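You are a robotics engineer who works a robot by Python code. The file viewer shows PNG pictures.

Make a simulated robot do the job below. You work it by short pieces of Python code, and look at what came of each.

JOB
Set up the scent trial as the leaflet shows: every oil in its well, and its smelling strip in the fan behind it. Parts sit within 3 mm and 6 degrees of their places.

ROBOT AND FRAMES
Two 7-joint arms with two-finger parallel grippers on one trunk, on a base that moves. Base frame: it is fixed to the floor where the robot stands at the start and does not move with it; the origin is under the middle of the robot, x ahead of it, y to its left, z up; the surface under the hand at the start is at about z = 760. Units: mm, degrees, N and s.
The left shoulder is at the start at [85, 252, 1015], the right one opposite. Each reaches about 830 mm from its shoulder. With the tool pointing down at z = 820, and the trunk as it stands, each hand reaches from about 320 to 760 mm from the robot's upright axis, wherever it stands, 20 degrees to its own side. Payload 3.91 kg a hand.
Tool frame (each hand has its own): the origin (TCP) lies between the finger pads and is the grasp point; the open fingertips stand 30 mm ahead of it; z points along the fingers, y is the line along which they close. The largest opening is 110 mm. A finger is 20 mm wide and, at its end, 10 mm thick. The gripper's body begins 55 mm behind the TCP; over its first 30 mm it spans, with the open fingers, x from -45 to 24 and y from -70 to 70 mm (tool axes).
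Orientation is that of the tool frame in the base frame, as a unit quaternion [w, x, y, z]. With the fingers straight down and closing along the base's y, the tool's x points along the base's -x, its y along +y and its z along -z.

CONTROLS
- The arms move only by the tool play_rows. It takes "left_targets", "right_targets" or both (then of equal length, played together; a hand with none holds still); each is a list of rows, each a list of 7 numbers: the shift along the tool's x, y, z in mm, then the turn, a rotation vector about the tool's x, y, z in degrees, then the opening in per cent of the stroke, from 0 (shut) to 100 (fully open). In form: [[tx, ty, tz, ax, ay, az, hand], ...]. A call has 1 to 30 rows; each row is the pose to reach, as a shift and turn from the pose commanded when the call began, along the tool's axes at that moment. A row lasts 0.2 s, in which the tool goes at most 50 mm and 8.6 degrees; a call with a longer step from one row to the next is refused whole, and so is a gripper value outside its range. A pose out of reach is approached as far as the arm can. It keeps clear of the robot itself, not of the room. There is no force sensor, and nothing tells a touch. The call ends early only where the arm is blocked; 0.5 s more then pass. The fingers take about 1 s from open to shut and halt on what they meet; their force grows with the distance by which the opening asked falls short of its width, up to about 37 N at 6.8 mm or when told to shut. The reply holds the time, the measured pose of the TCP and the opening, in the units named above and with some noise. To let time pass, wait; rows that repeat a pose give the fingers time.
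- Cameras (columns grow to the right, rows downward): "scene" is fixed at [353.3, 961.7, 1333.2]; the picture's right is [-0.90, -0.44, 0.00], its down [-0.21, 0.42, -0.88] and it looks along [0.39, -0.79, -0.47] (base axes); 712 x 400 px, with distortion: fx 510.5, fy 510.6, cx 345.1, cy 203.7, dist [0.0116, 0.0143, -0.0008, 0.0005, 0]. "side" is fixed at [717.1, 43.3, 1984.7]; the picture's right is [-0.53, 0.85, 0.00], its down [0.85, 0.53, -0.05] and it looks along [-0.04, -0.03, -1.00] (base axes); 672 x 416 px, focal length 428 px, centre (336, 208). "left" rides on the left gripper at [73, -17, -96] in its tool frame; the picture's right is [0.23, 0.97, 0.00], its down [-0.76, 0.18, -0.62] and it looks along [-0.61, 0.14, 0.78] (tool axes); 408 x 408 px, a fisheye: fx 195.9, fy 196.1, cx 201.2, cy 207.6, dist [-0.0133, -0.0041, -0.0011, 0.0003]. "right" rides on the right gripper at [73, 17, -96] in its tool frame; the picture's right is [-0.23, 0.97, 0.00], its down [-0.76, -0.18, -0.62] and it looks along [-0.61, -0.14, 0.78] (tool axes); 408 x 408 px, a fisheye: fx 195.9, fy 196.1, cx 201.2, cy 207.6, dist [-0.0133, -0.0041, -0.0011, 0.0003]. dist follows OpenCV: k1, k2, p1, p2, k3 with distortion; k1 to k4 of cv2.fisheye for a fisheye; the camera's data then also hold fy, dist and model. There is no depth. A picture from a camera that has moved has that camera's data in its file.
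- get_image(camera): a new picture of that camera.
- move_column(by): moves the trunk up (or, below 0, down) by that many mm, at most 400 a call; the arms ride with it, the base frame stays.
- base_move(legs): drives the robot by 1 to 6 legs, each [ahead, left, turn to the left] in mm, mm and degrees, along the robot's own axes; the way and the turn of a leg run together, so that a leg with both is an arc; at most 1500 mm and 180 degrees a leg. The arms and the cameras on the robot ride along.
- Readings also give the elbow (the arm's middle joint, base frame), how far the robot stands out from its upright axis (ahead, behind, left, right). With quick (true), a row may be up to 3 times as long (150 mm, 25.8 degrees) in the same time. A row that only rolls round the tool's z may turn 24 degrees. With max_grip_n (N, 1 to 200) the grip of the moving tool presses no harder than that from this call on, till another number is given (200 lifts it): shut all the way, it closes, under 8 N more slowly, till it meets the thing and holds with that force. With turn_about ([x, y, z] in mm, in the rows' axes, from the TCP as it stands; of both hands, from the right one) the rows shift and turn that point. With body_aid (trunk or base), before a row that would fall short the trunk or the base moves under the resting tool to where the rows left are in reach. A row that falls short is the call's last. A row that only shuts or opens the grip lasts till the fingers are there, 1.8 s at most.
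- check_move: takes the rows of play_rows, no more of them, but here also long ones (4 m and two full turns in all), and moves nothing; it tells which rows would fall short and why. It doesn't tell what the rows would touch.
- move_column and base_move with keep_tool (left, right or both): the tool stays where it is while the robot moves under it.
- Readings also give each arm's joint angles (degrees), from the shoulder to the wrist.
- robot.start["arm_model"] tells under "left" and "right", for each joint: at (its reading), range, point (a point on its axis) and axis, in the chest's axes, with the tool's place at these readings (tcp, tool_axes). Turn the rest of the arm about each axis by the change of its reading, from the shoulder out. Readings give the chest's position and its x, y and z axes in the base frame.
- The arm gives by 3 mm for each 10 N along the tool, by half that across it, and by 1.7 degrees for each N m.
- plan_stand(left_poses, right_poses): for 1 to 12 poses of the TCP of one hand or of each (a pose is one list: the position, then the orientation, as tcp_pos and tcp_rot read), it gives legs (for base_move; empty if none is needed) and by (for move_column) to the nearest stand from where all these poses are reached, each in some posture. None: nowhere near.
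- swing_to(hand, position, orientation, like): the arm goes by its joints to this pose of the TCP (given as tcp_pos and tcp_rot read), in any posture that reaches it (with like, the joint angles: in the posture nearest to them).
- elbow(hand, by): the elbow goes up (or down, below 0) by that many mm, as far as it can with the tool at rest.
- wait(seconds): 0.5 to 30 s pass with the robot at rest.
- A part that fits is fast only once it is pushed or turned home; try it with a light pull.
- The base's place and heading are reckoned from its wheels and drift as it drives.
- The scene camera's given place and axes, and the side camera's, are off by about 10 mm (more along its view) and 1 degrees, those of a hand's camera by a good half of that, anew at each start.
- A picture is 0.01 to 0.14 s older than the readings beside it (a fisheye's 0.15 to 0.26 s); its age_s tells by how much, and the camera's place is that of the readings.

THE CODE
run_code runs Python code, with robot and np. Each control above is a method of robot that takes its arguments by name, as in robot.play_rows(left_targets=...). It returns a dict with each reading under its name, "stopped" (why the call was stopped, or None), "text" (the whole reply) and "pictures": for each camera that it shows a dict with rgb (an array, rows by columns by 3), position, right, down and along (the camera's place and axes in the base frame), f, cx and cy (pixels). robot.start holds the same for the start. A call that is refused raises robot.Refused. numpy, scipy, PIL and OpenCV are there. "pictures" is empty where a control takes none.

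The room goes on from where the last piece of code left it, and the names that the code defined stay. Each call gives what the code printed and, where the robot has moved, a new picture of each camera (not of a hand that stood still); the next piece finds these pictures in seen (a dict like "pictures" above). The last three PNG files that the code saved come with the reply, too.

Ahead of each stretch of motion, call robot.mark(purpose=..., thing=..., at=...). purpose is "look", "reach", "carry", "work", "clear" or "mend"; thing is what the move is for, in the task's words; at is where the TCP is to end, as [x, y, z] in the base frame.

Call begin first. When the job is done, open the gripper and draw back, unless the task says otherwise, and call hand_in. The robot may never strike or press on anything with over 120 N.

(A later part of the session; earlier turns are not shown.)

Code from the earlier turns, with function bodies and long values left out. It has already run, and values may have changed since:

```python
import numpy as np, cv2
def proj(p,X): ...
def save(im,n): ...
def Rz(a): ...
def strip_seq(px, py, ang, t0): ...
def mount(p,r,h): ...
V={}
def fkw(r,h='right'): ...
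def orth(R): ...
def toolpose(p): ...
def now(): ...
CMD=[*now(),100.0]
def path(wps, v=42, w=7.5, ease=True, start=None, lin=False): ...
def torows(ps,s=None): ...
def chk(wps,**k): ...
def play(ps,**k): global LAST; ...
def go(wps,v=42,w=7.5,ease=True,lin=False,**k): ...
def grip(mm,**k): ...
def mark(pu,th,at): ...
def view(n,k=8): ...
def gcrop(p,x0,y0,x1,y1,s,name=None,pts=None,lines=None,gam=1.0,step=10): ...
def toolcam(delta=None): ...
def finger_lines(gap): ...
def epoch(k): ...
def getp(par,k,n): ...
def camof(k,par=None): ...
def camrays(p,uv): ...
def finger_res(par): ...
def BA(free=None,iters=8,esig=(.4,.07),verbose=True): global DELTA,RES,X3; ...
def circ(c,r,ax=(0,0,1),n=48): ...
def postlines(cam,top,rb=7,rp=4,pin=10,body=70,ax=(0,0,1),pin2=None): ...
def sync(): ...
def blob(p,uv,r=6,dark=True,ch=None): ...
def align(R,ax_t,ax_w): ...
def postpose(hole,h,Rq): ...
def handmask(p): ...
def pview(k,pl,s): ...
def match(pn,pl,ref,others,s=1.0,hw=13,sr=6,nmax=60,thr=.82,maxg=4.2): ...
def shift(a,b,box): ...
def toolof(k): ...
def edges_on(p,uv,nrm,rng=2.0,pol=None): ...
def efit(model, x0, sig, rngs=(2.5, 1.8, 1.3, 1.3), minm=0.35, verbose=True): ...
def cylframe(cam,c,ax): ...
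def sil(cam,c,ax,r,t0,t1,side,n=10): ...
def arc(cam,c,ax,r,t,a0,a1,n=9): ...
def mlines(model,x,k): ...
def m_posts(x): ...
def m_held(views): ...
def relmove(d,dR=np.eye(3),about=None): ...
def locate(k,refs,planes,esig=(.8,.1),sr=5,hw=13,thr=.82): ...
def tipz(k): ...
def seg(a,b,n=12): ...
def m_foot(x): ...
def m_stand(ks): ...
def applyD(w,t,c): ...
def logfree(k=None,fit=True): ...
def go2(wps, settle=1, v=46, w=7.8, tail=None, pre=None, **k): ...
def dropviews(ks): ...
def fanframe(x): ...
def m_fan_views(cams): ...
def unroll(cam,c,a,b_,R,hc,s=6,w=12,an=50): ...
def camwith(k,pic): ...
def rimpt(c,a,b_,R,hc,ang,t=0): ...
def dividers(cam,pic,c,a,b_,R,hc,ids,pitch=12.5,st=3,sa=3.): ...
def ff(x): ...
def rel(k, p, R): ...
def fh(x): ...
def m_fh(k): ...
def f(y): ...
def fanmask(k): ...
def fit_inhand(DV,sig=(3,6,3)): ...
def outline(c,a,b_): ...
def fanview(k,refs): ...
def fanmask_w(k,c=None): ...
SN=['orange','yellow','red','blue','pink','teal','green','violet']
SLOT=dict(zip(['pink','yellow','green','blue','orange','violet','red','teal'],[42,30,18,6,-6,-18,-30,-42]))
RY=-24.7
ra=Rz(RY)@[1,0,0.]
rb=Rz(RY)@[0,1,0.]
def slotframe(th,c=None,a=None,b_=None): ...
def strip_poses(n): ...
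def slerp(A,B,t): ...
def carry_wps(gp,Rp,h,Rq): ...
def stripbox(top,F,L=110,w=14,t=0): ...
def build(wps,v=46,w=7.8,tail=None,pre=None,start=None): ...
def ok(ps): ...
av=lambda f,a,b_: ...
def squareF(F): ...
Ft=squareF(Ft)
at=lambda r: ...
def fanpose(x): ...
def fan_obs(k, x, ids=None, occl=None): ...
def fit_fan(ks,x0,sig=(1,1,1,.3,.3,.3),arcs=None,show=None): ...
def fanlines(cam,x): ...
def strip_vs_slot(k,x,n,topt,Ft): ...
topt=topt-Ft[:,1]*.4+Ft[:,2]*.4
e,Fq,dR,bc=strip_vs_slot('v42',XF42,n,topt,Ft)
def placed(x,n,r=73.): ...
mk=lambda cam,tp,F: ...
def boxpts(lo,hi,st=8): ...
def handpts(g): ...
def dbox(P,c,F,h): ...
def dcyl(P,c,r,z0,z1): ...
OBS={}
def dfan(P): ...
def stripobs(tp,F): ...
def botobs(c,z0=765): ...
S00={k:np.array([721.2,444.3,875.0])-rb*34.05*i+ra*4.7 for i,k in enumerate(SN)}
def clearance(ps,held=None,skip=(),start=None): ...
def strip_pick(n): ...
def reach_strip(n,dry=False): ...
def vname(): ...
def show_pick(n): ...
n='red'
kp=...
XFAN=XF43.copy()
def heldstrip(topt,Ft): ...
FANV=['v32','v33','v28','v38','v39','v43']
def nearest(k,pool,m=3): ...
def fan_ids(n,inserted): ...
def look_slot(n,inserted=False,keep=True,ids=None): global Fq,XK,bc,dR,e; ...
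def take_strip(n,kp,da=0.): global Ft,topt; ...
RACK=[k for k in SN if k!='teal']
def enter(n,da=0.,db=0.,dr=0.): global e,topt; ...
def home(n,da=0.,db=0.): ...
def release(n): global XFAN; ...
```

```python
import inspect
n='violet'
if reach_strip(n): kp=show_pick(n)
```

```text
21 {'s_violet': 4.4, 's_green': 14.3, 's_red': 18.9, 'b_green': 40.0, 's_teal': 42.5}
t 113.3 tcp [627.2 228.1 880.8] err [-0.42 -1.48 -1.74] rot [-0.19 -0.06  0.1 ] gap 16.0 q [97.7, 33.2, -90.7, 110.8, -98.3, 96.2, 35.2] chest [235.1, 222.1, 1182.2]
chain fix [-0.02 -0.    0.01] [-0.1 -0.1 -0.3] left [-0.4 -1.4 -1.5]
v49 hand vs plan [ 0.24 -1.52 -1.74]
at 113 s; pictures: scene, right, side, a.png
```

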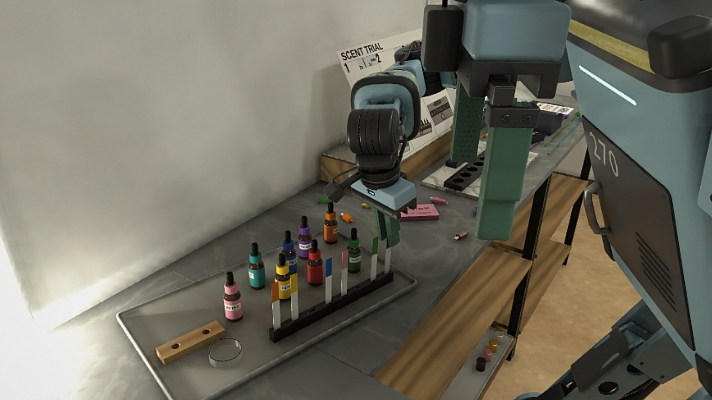

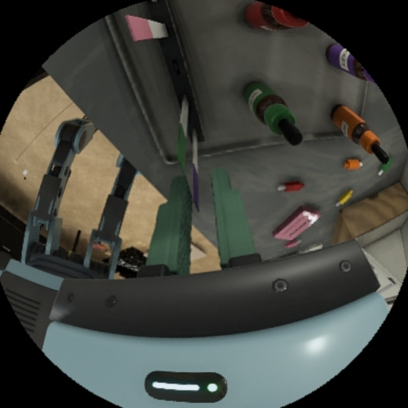

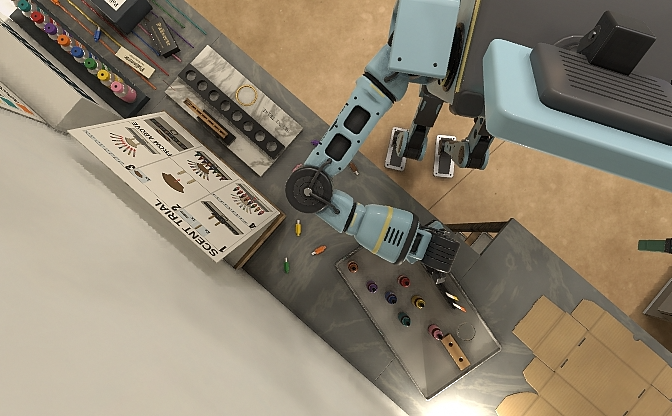

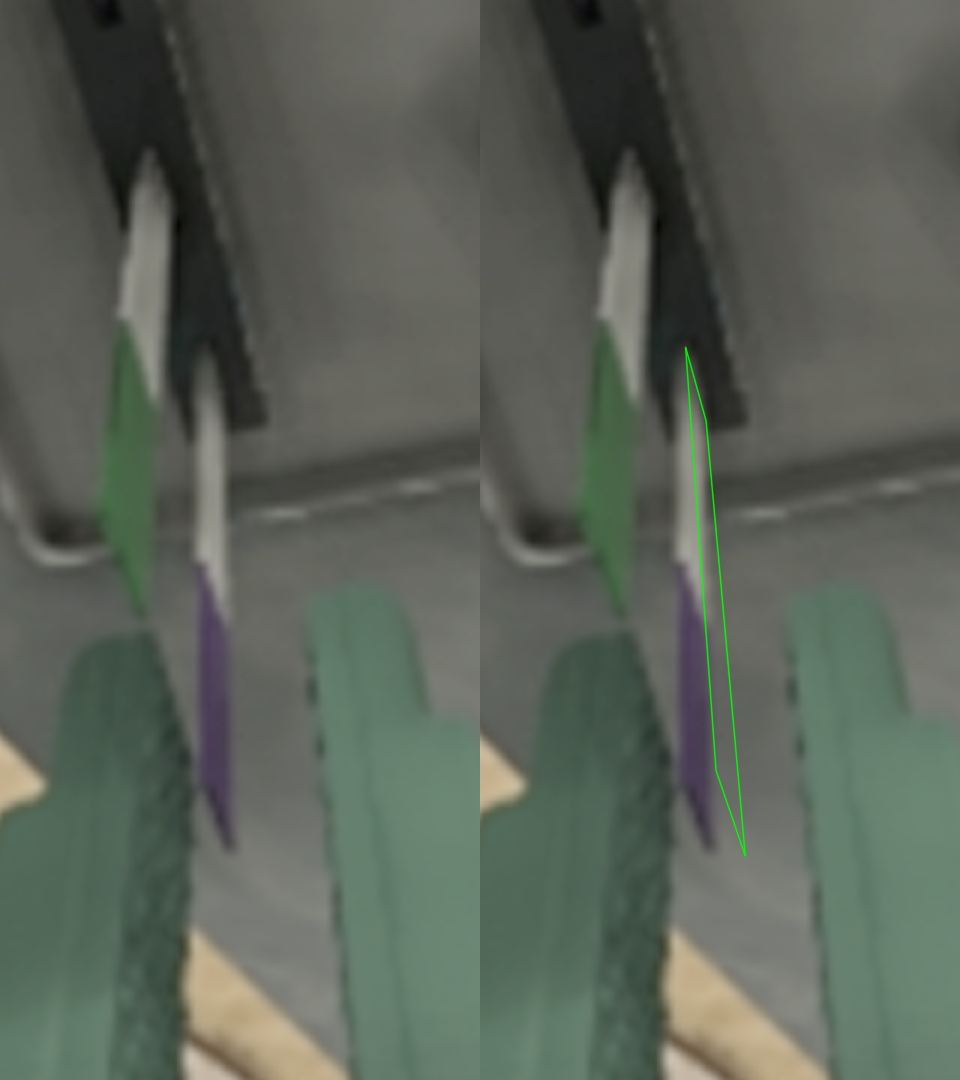

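```python
if take_strip(n,kp,-.3): logfree(); kh=look_slot(n)
```

```text
23 {'held/s_red': 6.4, 'held/fan': 7.0, 's_green': 14.4, 'held/s_green': 18.3, 's_red': 19.4}
t 114.5 tcp [627.1 228.1 880.9] err [ 0.04 -1.55 -1.37] rot [-0.13 -0.    0.1 ] gap 0.1 q [97.7, 33.2, -90.7, 110.8, -98.2, 96.1, 35.2] chest [235.1, 222.1, 1182.2]
t 119.8 tcp [ 636.  -450.6 1031.1] err [ 0.21  0.64 -0.76] rot [ 0.16 -0.1   0.15] gap 0.1 q [109.9, 116.2, -81.0, 74.0, -84.7, 97.2, -99.4] chest [234.1, 221.4, 1182.1]
chain fix [ 0.01 -0.    0.01] [ 0.1  0.1 -0.1] left [ 0.1  0.6 -0.7]
slab {'v48': 33, 'v45': 26, 'v32': 25} leaf {'v48': 22, 'v45': 20, 'v32': 22} tabR {'v48': 1, 'v45': 2} tabM {'v48': 1, 'v32': 4} 
v50 [ 0.44 -1.03  0.13 -0.08 -0.05  0.02]
fan [ 6.4725e+02 -3.8872e+02  9.1900e+02 -6.0000e-02 -1.8000e-01 -2.0000e-01] n 4 d(a,b,z) [ 0.1  -0.34 -0.01] div res [[-0.1, 0.5, 0.1, -0.3], [0.6, 0.9, 1.0, 1.3]]
v50 end (a, across, radius) [ 1.0000e+00 -2.0000e-02  1.0047e+02] turn [-0.12  0.   -0.39]
crop (np.int64(173), np.int64(83), np.int64(219), 182) 11.11
at 120 s; pictures: scene, right, side, a.png
```

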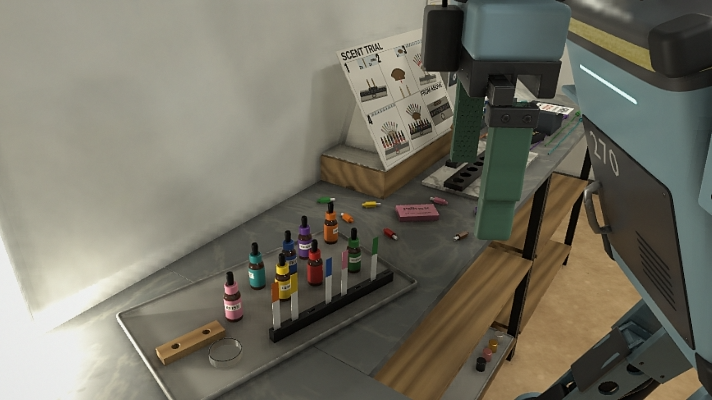

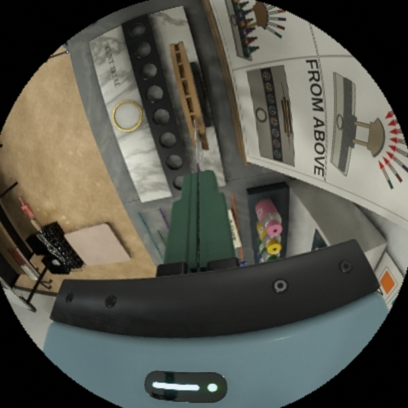

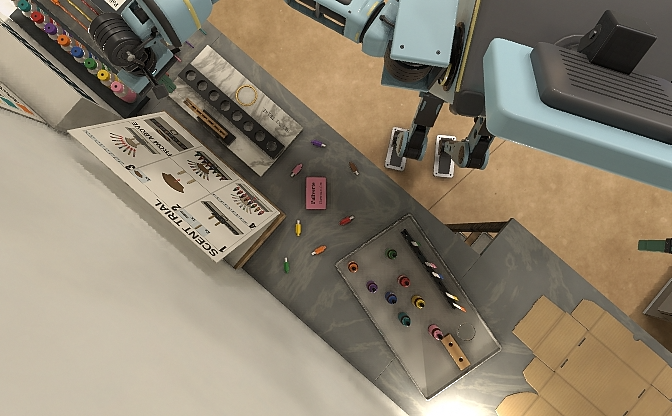

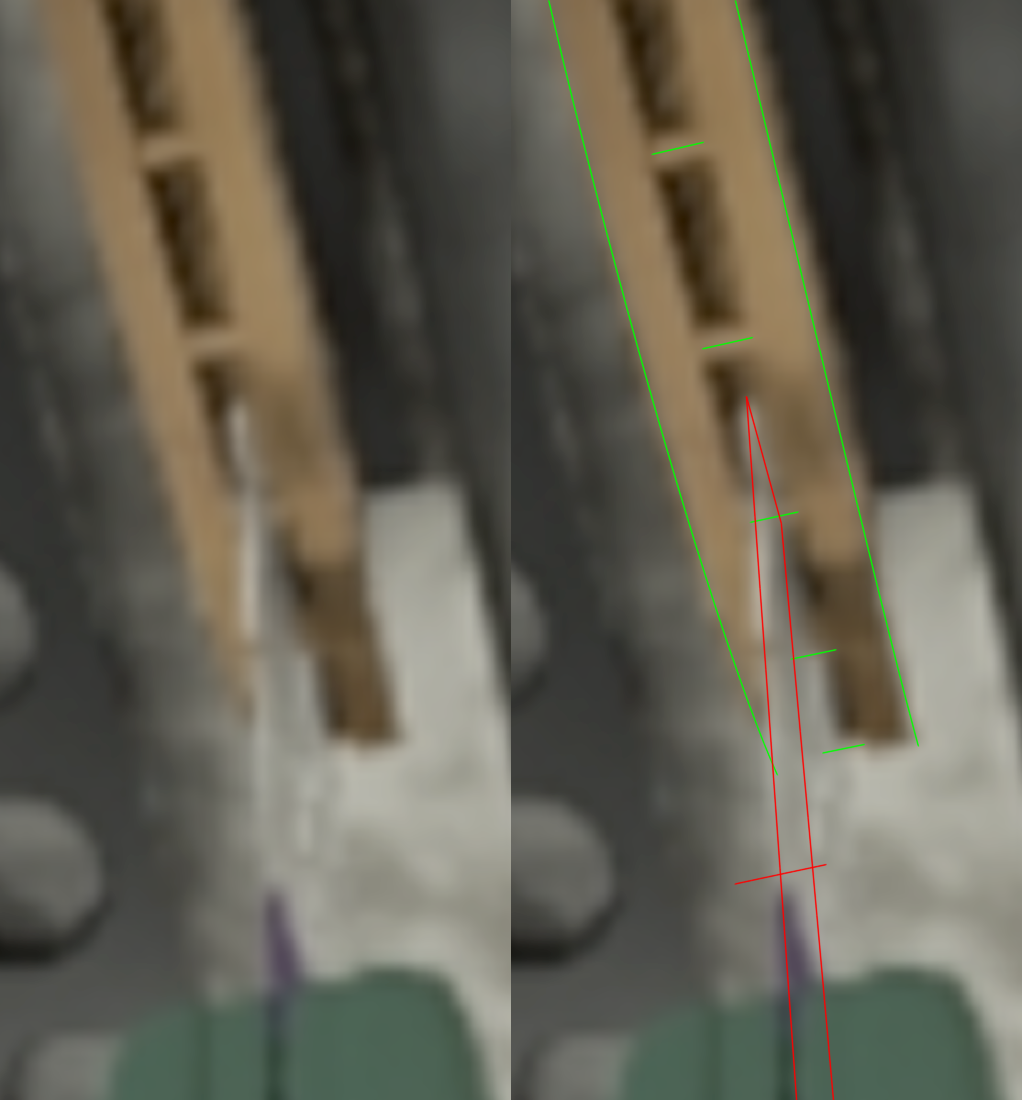

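```python
k=enter(n,.3,-.4,.3)
```

```text
t 121.3 tcp [ 635.5 -446.4 1020.3] err [-0.22  0.09  0.46] rot [ 0.05 -0.22  0.04] gap 0.1 q [111.6, 116.9, -83.4, 75.8, -84.9, 95.9, -97.9] chest [234.6, 222.0, 1181.6]
slab {'v50': 33, 'v45': 27, 'v48': 28} leaf {'v50': 31, 'v45': 21, 'v48': 25} tabR {'v50': 1, 'v45': 2} tabM {'v50': 3} 
v51 [ 0.57 -0.43 -0.15  0.06 -0.06  0.02]
fan [ 6.4729e+02 -3.8886e+02  9.1900e+02 -6.0000e-02 -1.9000e-01 -1.0000e-01] n 3 d(a,b,z) [ 0.17 -0.47 -0.01] div res [[0.0, 0.0, 0.2], [0.9, 1.3, 1.4]]
v51 end (a, across, radius) [-0.15  0.79 88.54] turn [-0.07  0.17  0.16]
crop (np.int64(173), np.int64(84), np.int64(219), 182) 11.22
at 121 s; pictures: scene, right, side, a.png
```

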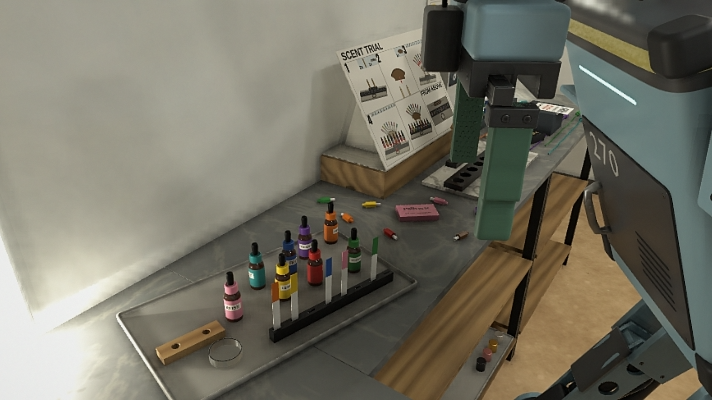

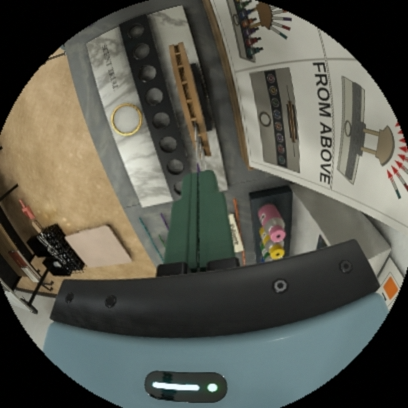

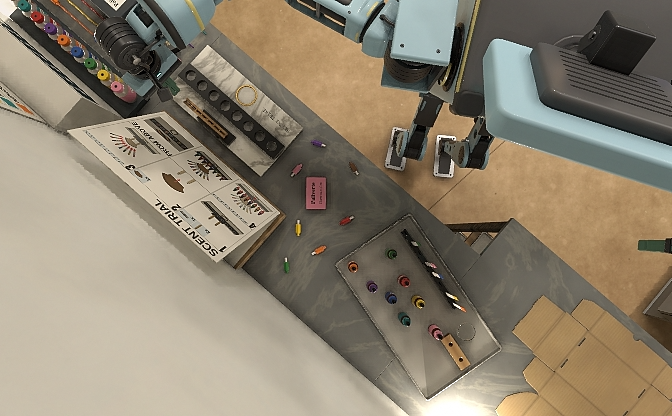

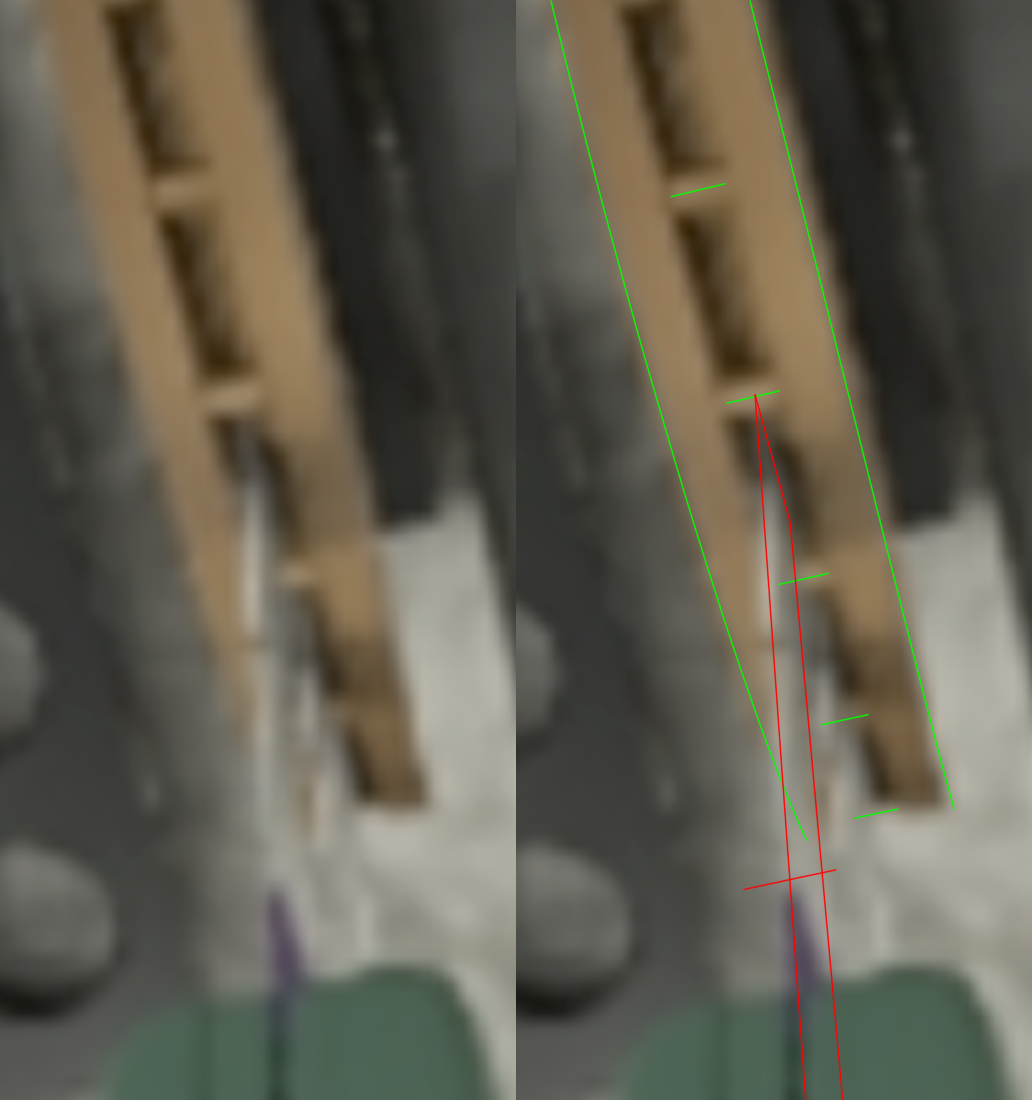

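```python
k=home(n,.3,0)
if e[2]<74.3: k=release(n)
```

```text
t 122.6 tcp [ 636.7 -442.8 1007.1] err [ 0.02 -1.02  4.13] rot [ 0.05 -0.46  0.04] gap 0.1 q [111.7, 117.3, -86.0, 77.0, -84.2, 93.3, -97.4] chest [233.7, 222.2, 1182.3]
slab {'v50': 37, 'v45': 29, 'v48': 28} leaf {'v50': 28, 'v45': 19, 'v48': 24} tabR {'v50': 3, 'v45': 3, 'v48': 1} tabM {'v50': 3} 
v52 [-0.14  0.11  0.14  0.06  0.05 -0.05]
fan [ 6.4726e+02 -3.8878e+02  9.1901e+02 -5.0000e-02 -1.9000e-01 -1.0000e-01] n 3 d(a,b,z) [ 0.12 -0.4  -0.  ] div res [[-0.3, 0.3, 0.3], [0.5, 1.2, 1.5]]
v52 end (a, across, radius) [-0.32  0.75 75.04] turn [-0.09  0.32  0.2 ]
crop (np.int64(173), np.int64(84), np.int64(219), 182) 11.22
at 123 s; pictures: scene, right, side, a.png
```

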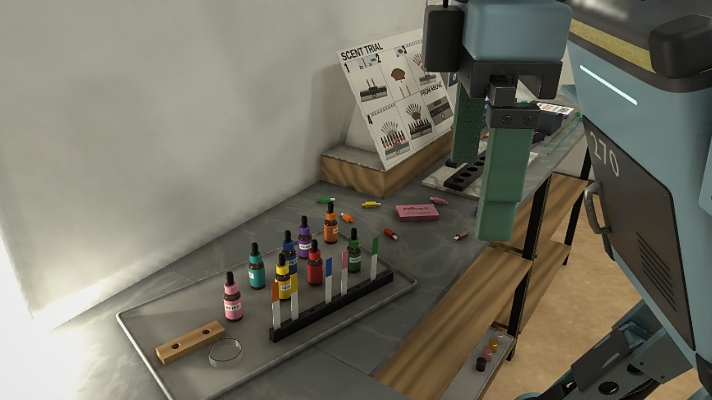

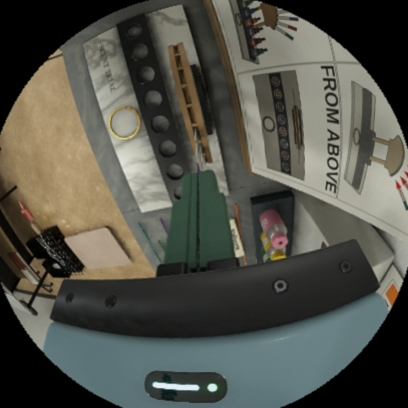

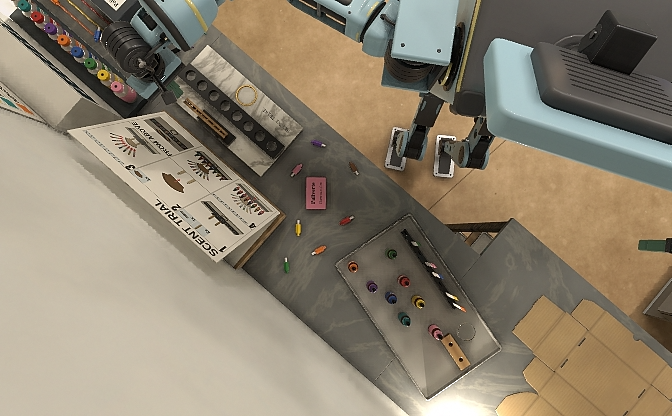

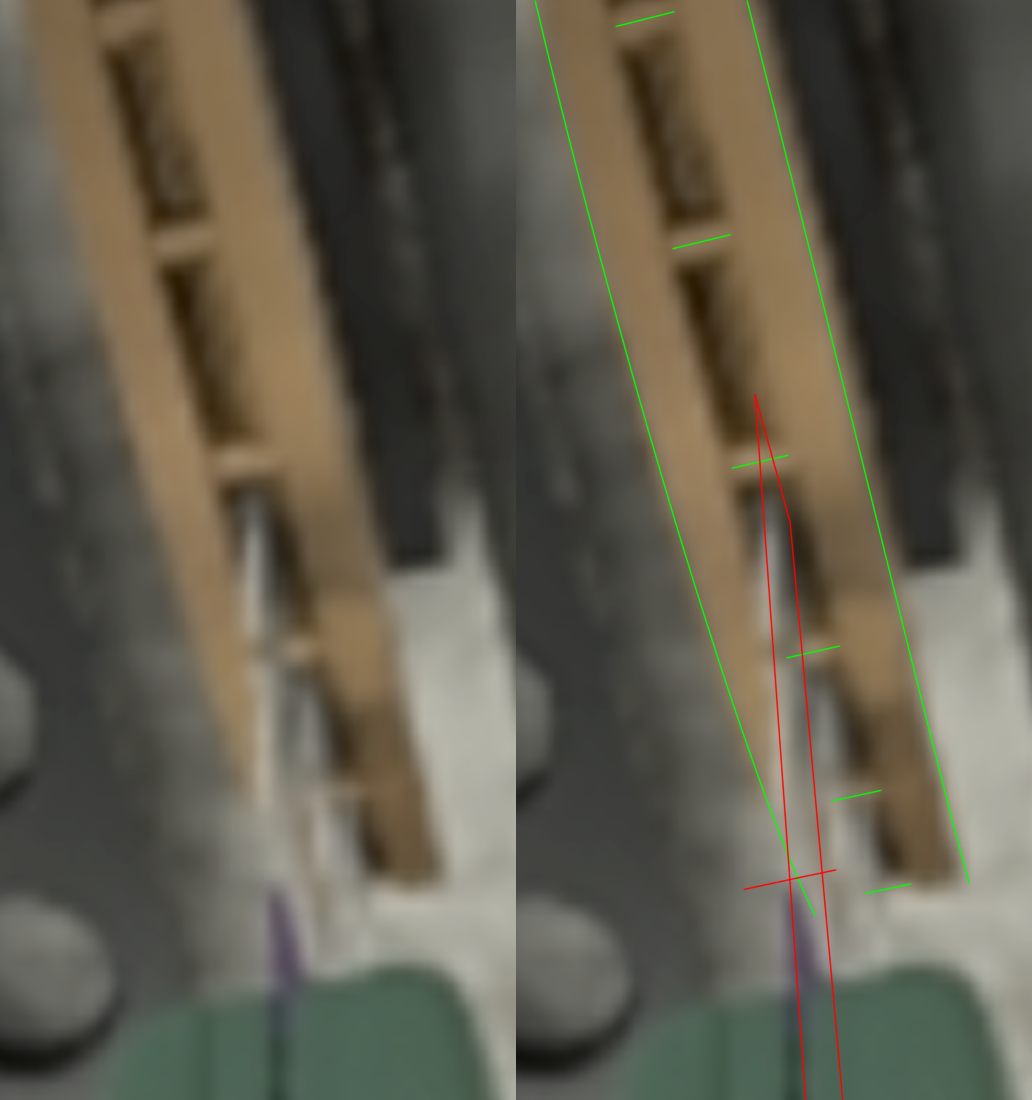

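```python
CMD[0]=CMD[0]+Fq[:,2]*1.5
# CMD must stay the commanded pose: undo, and use an own release with a larger unload
CMD[0]=CMD[0]-Fq[:,2]*1.5
def release(n,un=1.0):
    global XFAN
    R=CMD[1]; u=Fq[:,2]; p=CMD[0]+u*un; t=p+u*34+[0,0,14]
    mark('clear',n+' strip',t)
    play([(p,R,13/1.1),(p+u*4,R,18/1.1)]+path([(t,R,20)],v=22,start=[p+u*4,R,18/1.1]))
    k=vname(); view(k); fanmask_w(k); locate(k,nearest(k,FANV),['slab','leaf','tabR','tabM']); FANV.append(k)
    x=fit_fan([k],XFAN,sig=(.6,.6,.2,.15,.15,.15),arcs={k:fan_ids(n,True)}); OBS['s_'+n]=stripobs(*placed(x,n)); cam=camof(k)
    u_,v_=proj(cam,placed(x,n)[0]).astype(int); B=(u_-35,max(v_-115,0),u_+35,v_+35); s=1100/(B[3]-B[1])
    save(np.hstack([gcrop(V[k],*B,s,gam=.8),gcrop(V[k],*B,s,gam=.8,lines=sum([mk(cam,*placed(x,q)) for q in SLOT if q not in RACK],[]))]),'b.png'); return k
k=release(n,2.5)
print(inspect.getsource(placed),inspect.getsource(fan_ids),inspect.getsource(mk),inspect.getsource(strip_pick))
```

```text
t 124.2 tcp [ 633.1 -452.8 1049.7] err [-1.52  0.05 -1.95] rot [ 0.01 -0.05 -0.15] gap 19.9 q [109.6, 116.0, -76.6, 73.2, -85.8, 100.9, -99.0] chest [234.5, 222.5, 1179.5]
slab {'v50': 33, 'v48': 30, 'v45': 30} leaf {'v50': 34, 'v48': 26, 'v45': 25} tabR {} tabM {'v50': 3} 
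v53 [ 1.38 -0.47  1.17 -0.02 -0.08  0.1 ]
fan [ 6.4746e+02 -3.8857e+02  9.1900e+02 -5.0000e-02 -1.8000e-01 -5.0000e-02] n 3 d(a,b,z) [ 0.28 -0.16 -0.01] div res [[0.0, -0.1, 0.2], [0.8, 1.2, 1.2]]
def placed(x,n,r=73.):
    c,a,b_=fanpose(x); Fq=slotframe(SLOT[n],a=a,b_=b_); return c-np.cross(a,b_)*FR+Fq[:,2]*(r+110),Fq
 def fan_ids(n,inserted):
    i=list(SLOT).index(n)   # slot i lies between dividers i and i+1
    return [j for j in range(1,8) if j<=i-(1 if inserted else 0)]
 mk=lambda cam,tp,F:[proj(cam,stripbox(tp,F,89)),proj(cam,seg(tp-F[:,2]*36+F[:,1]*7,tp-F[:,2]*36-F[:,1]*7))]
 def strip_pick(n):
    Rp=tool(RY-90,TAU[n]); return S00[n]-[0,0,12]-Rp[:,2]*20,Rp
at 124 s; pictures: scene, right, side, b.png
```

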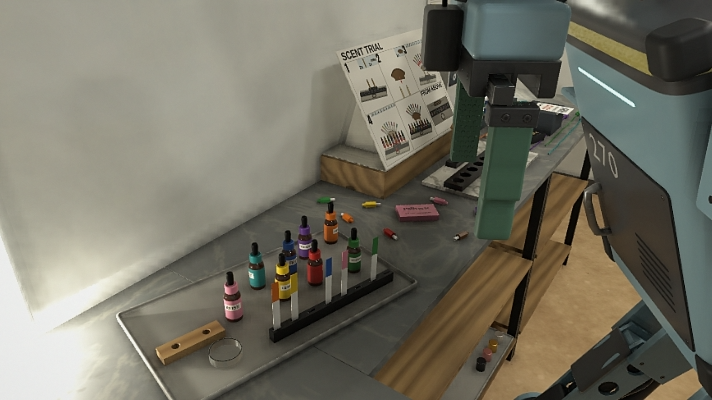

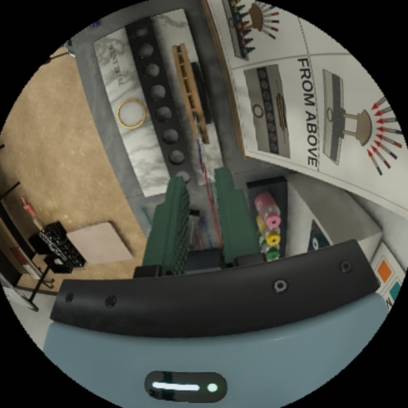

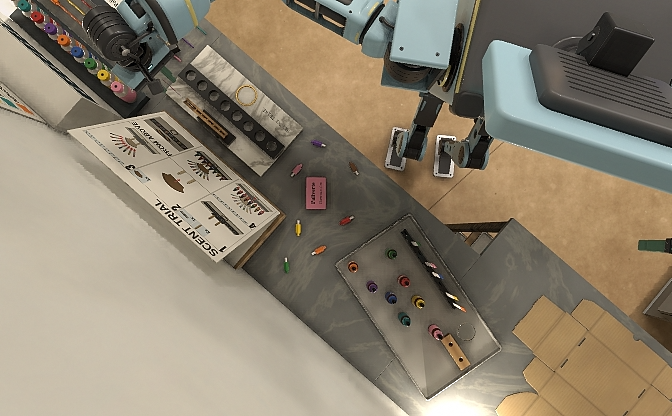

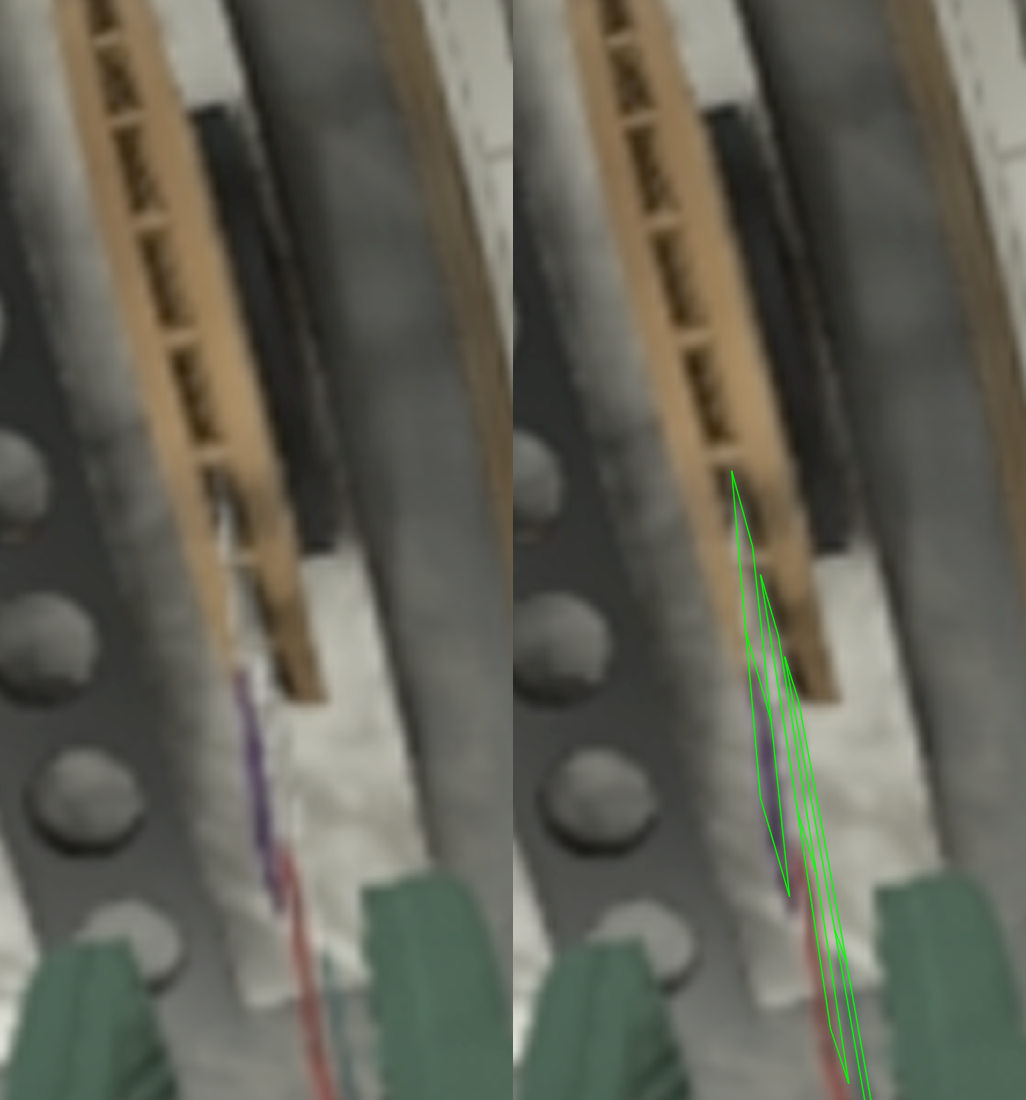

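```python
n='orange'
if reach_strip(n): kp=show_pick(n)
```

```text
24 {'s_orange': 4.4, 's_yellow': 15.9, 's_violet': 20.8, 's_red': 39.8, 's_blue': 51.8}
t 129.5 tcp [723.  443.1 883.4] err [-2.51  0.75  0.36] rot [-0.12  0.05  0.13] gap 16.2 q [101.7, -0.3, -90.2, 55.9, -99.1, 83.8, 13.6] chest [234.8, 221.6, 1183.9]
chain fix [ 0.02 -0.    0.02] [-0.3  0.1  0.4] left [-2.2  0.7 -0. ]
v54 hand vs plan [-2.59 -0.37  0.36]
at 129 s; pictures: scene, right, side, a.png
```

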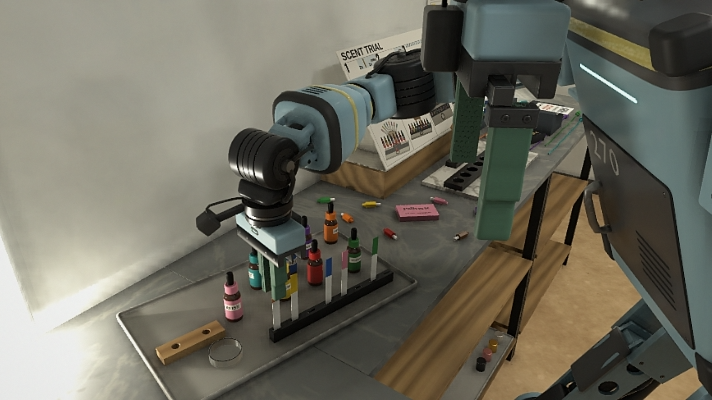

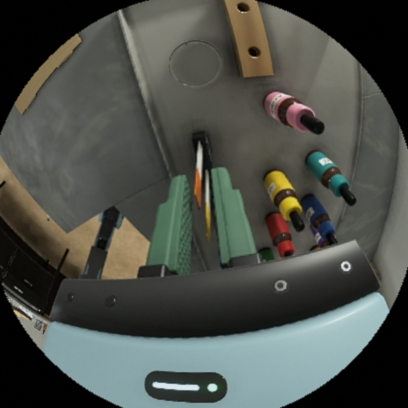

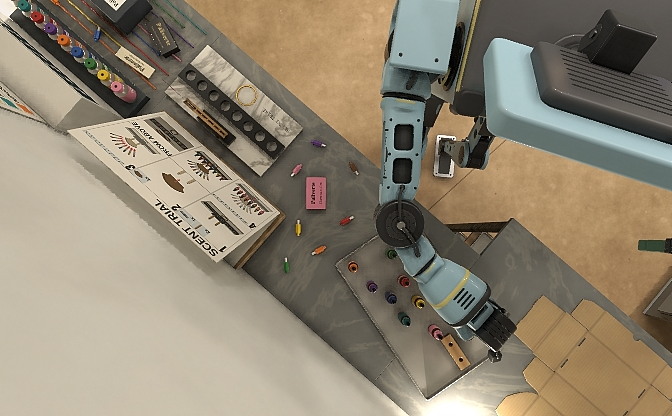

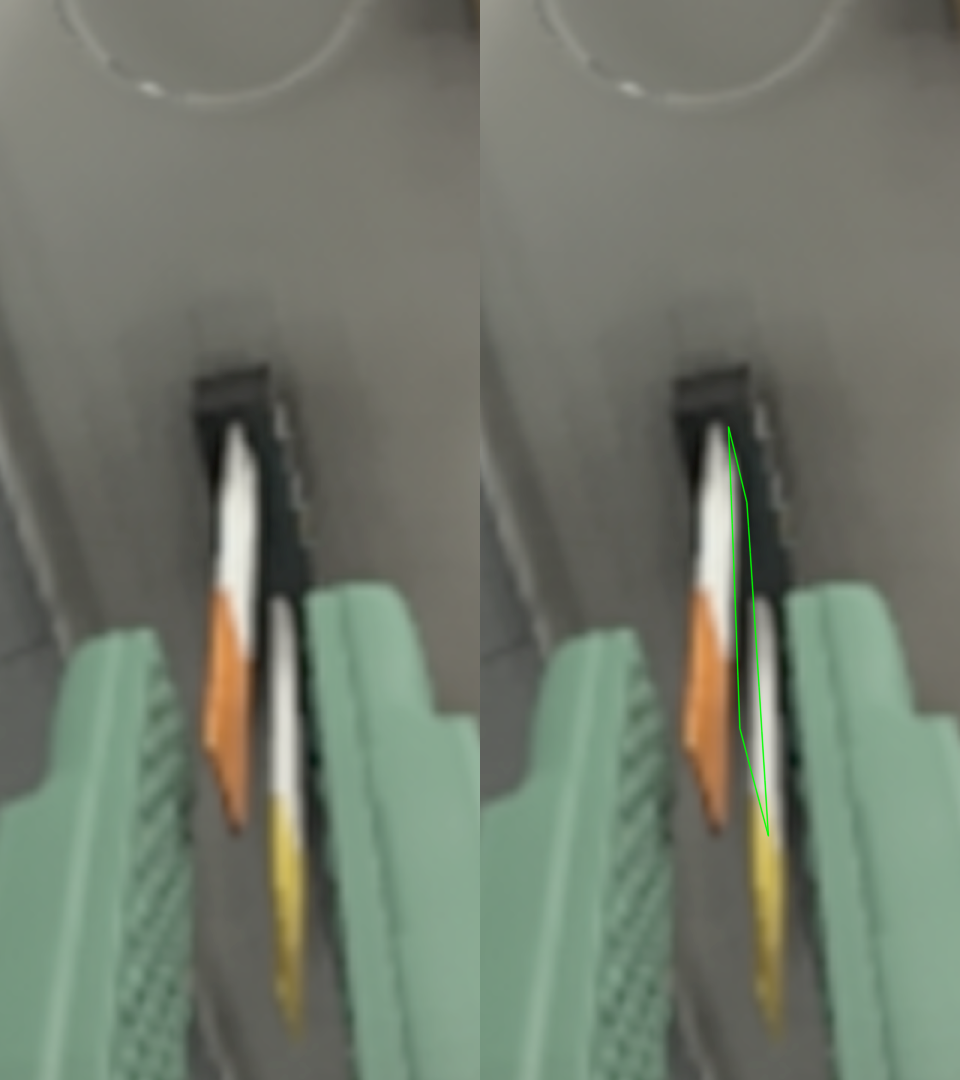

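```python
if take_strip(n,kp,-2.6): logfree(); kh=look_slot(n)
```

```text
27 {'held/s_violet': 6.8, 'held/fan': 7.0, 'held/s_yellow': 7.3, 's_yellow': 16.5, 's_violet': 22.5}
t 130.4 tcp [723.  442.9 883.3] err [-2.09  0.54 -0.13] rot [-0.17  0.01  0.1 ] gap 0.1 q [101.7, -0.4, -90.3, 55.9, -99.1, 83.7, 13.6] chest [234.8, 221.5, 1183.9]
t 136.3 tcp [ 640.7 -412.  1042.5] err [-2.24 -1.26 -0.33] rot [-0.3   0.01 -0.09] gap 0.1 q [104.7, 118.4, -77.1, 83.6, -81.1, 95.9, -91.2] chest [235.0, 222.5, 1180.3]
chain fix [-0.    0.01 -0.01] [-0.1 -0.1 -0.1] left [-2.1 -1.2 -0.3]
slab {'v50': 35, 'v53': 34, 'v48': 27} leaf {'v50': 31, 'v53': 40, 'v48': 24} tabR {'v50': 1} tabM {'v50': 3, 'v53': 4} 
v55 [ 0.42 -0.52  0.64  0.04  0.02 -0.01]
fan [ 6.4717e+02 -3.8912e+02  9.1901e+02 -6.0000e-02 -1.9000e-01 -7.0000e-02] n 4 d(a,b,z) [ 0.09 -0.75 -0.01] div res [[0.9, -0.1, -0.3, 0.2], [0.3, 0.6, 0.9, 0.7]]
v55 end (a, across, radius) [ -1.57  -1.74 101.41] turn [0.24 0.   0.03]
crop (np.int64(177), np.int64(100), np.int64(223), np.int64(190)) 12.22
at 136 s; pictures: scene, right, side, a.png
```

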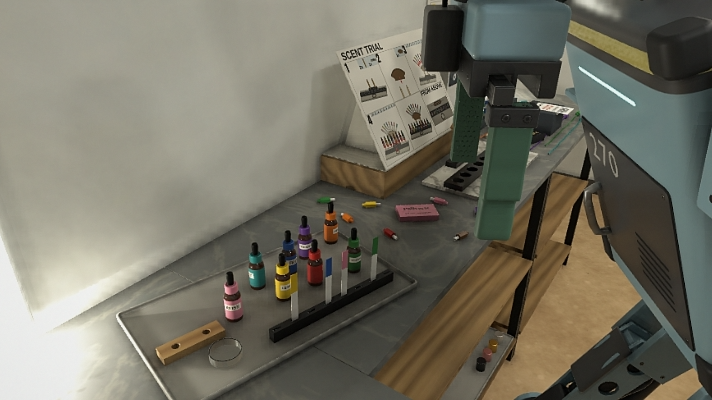

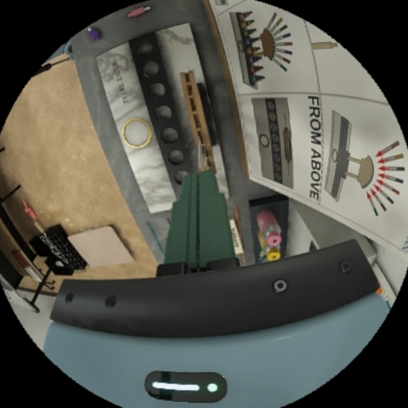

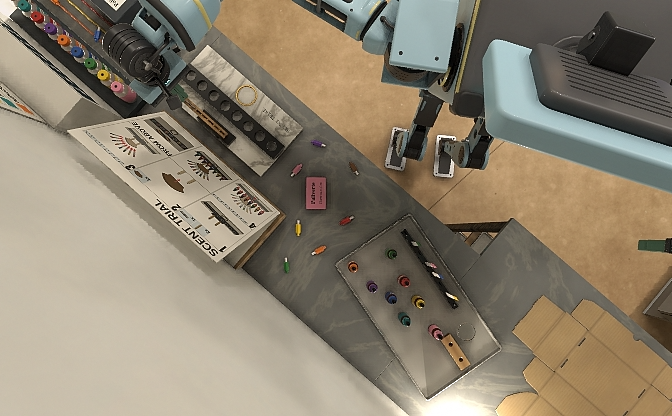

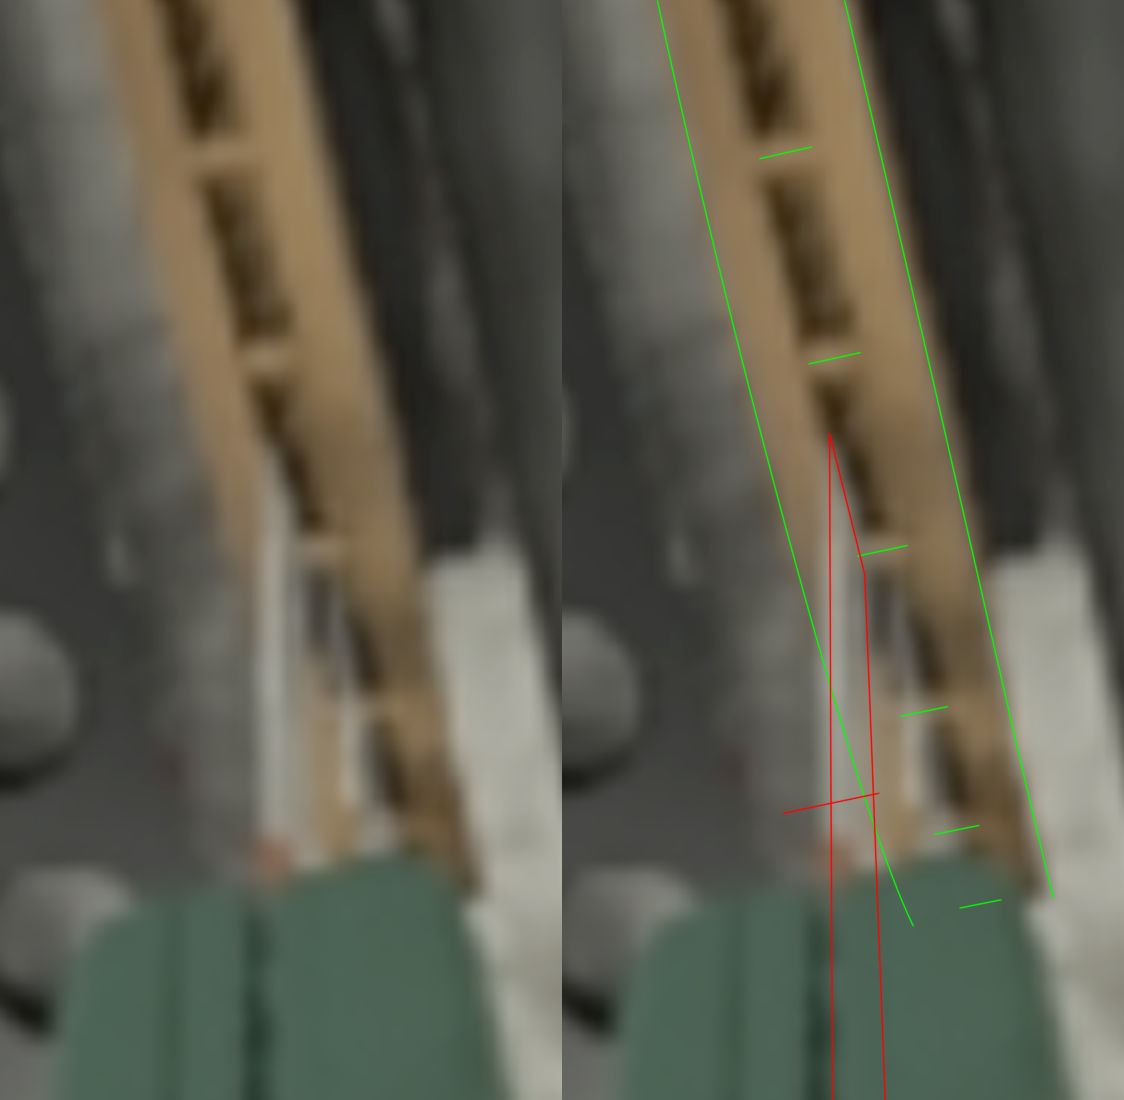

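```python
k=enter(n,.3,-.8,.3)
```

```text
t 137.8 tcp [ 643.4 -409.2 1029.4] err [-1.59 -1.55  0.11] rot [ 0.11 -0.16 -0.19] gap 0.1 q [104.9, 118.2, -79.5, 83.9, -80.4, 93.5, -91.1] chest [235.0, 222.4, 1180.3]
slab {'v55': 37, 'v50': 35, 'v53': 34} leaf {'v55': 46, 'v50': 33, 'v53': 39} tabR {'v55': 1, 'v50': 1} tabM {'v55': 7, 'v50': 3, 'v53': 4} 
v56 [ 0.99  0.29  0.28 -0.07 -0.04  0.06]
fan [ 6.4826e+02 -3.8924e+02  9.1900e+02 -4.0000e-02 -1.6000e-01  1.0000e-02] n 3 d(a,b,z) [ 1.19 -0.68 -0.01] div res [[0.0, 0.3, 0.1], [0.6, 0.6, 0.8]]
v56 end (a, across, radius) [ 0.45  1.05 88.06] turn [-0.3   0.21  0.11]
crop (np.int64(178), np.int64(101), np.int64(224), np.int64(191)) 12.22
at 138 s; pictures: scene, right, side, a.png
```

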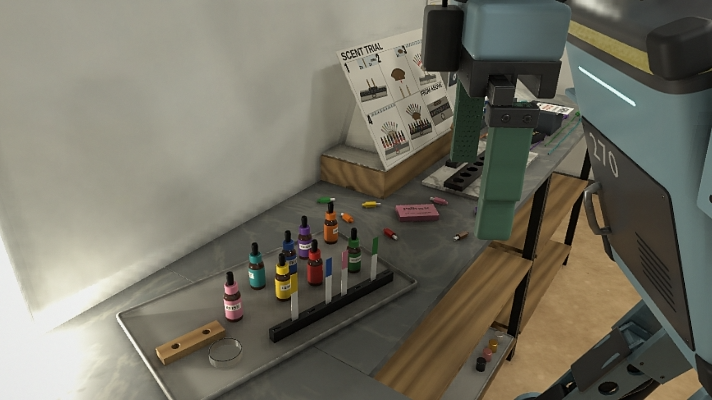

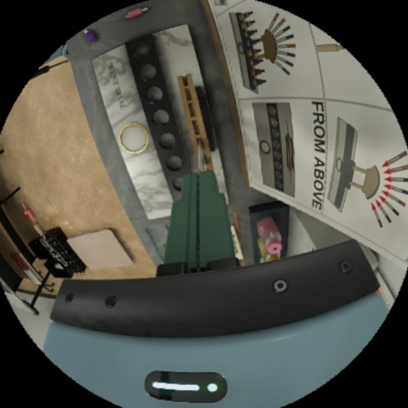

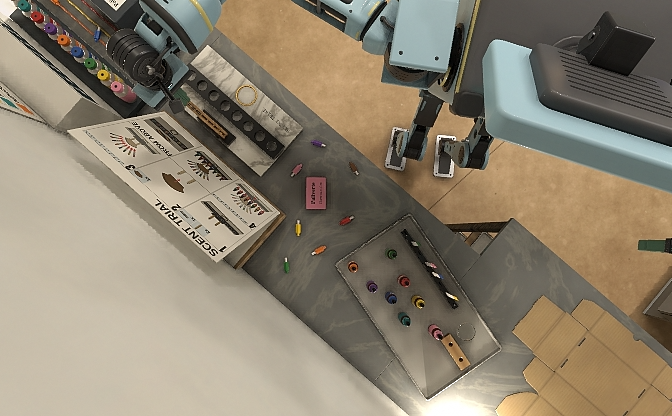

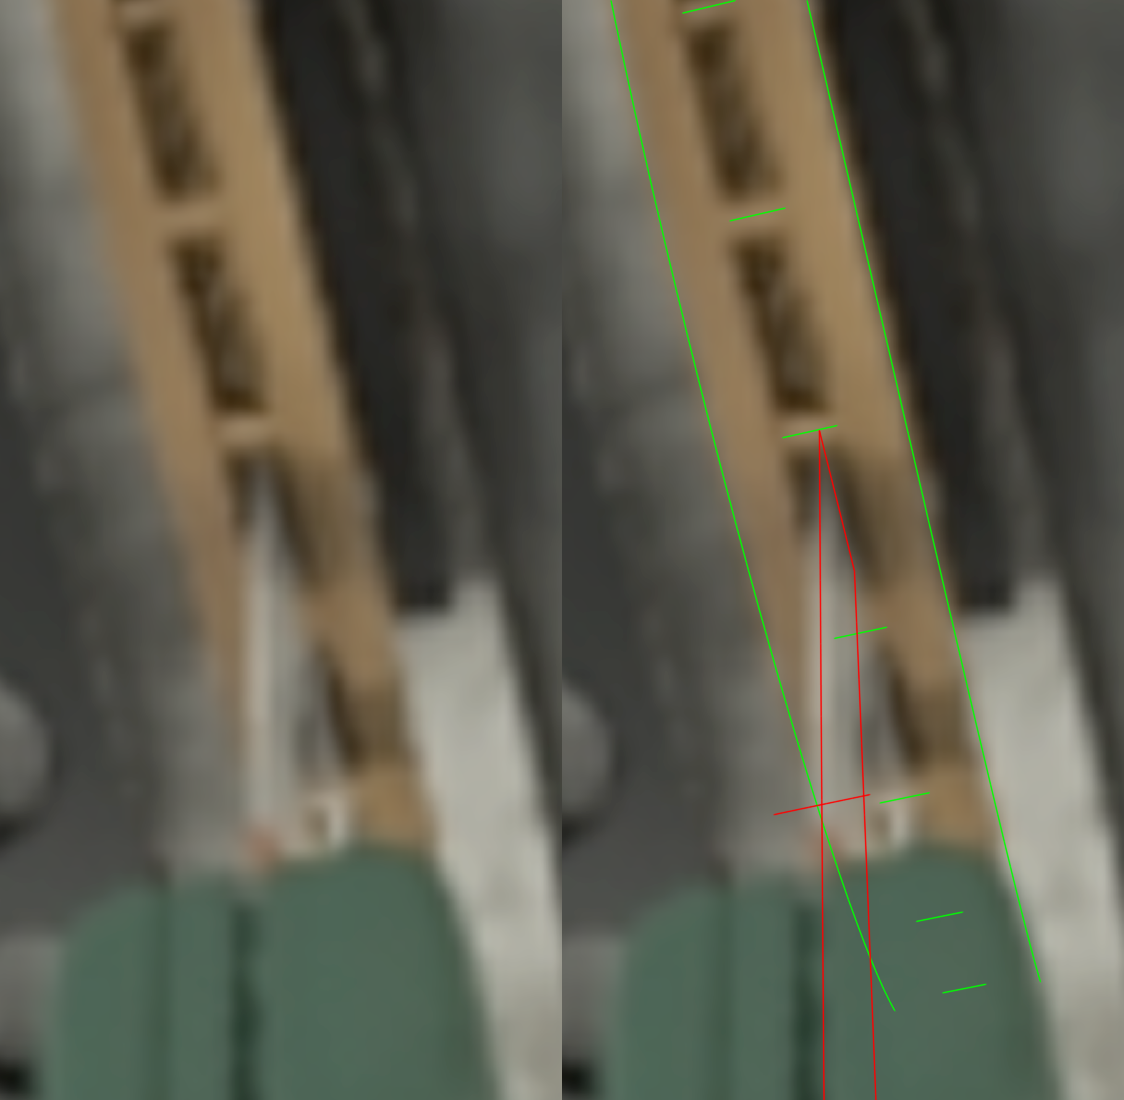

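```python
def home(n,da=0.,db=0.,end=71.5):
    p=CMD[0]-Fq[:,0]*(e[0]-.25+da)*.8-Fq[:,1]*(e[1]+db)*.8; R=CMD[1]; u=Fq[:,2]; r0=e[2]
    mark('work',n+' strip',p-u*(r0-73))
    play([(p-u*(r0-r),R,0) for r in(84,79.5,75.5,72.8,end,end)])
    return look_slot(n,True,False)
k=home(n,1.2,0)
if e[2]<75.2: k=release(n,max(1,e[2]-72))
```

```text
t 139.1 tcp [ 641.5 -406.5 1015.1] err [-2.55  0.06  2.34] rot [-0.01 -0.28 -0.15] gap 0.1 q [105.0, 118.7, -82.0, 84.7, -80.1, 90.9, -91.1] chest [234.5, 222.8, 1180.4]
slab {'v55': 38, 'v50': 33, 'v53': 34} leaf {'v55': 40, 'v50': 31, 'v53': 36} tabR {} tabM {'v55': 7, 'v50': 3, 'v53': 4} 
v57 [ 1.94 -1.71  1.14  0.09  0.02 -0.02]
fan [ 6.4697e+02 -3.8905e+02  9.1901e+02 -5.0000e-02 -1.8000e-01 -3.0000e-02] n 3 d(a,b,z) [-0.12 -0.71 -0.  ] div res [[0.2, 0.1, 0.2], [0.6, 1.1, 1.3]]
v57 end (a, across, radius) [ 0.58  0.53 74.43] turn [-0.36  0.24  0.1 ]
crop (np.int64(178), np.int64(101), np.int64(224), np.int64(191)) 12.22
t 140.7 tcp [ 642.5 -411.6 1063.1] err [-0.75 -1.34  0.14] rot [-0.28  0.07 -0.1 ] gap 20.0 q [103.6, 117.6, -73.2, 82.3, -81.0, 99.0, -91.0] chest [235.8, 222.4, 1182.7]
slab {'v55': 37, 'v53': 35, 'v50': 33} leaf {'v55': 45, 'v53': 36, 'v50': 31} tabR 0 tabM {'v55': 7, 'v53': 4, 'v50': 3} 
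v58 [ 0.81 -0.22  0.55  0.   -0.05 -0.06]
fan [ 6.4704e+02 -3.8924e+02  9.1901e+02 -5.0000e-02 -1.8000e-01 -1.0000e-02] n 3 d(a,b,z) [-0.01 -0.89  0.  ] div res [[0.2, 0.0, 0.5], [0.5, 0.7, 0.9]]
at 141 s; pictures: scene, right, side, a.png, b.png
```

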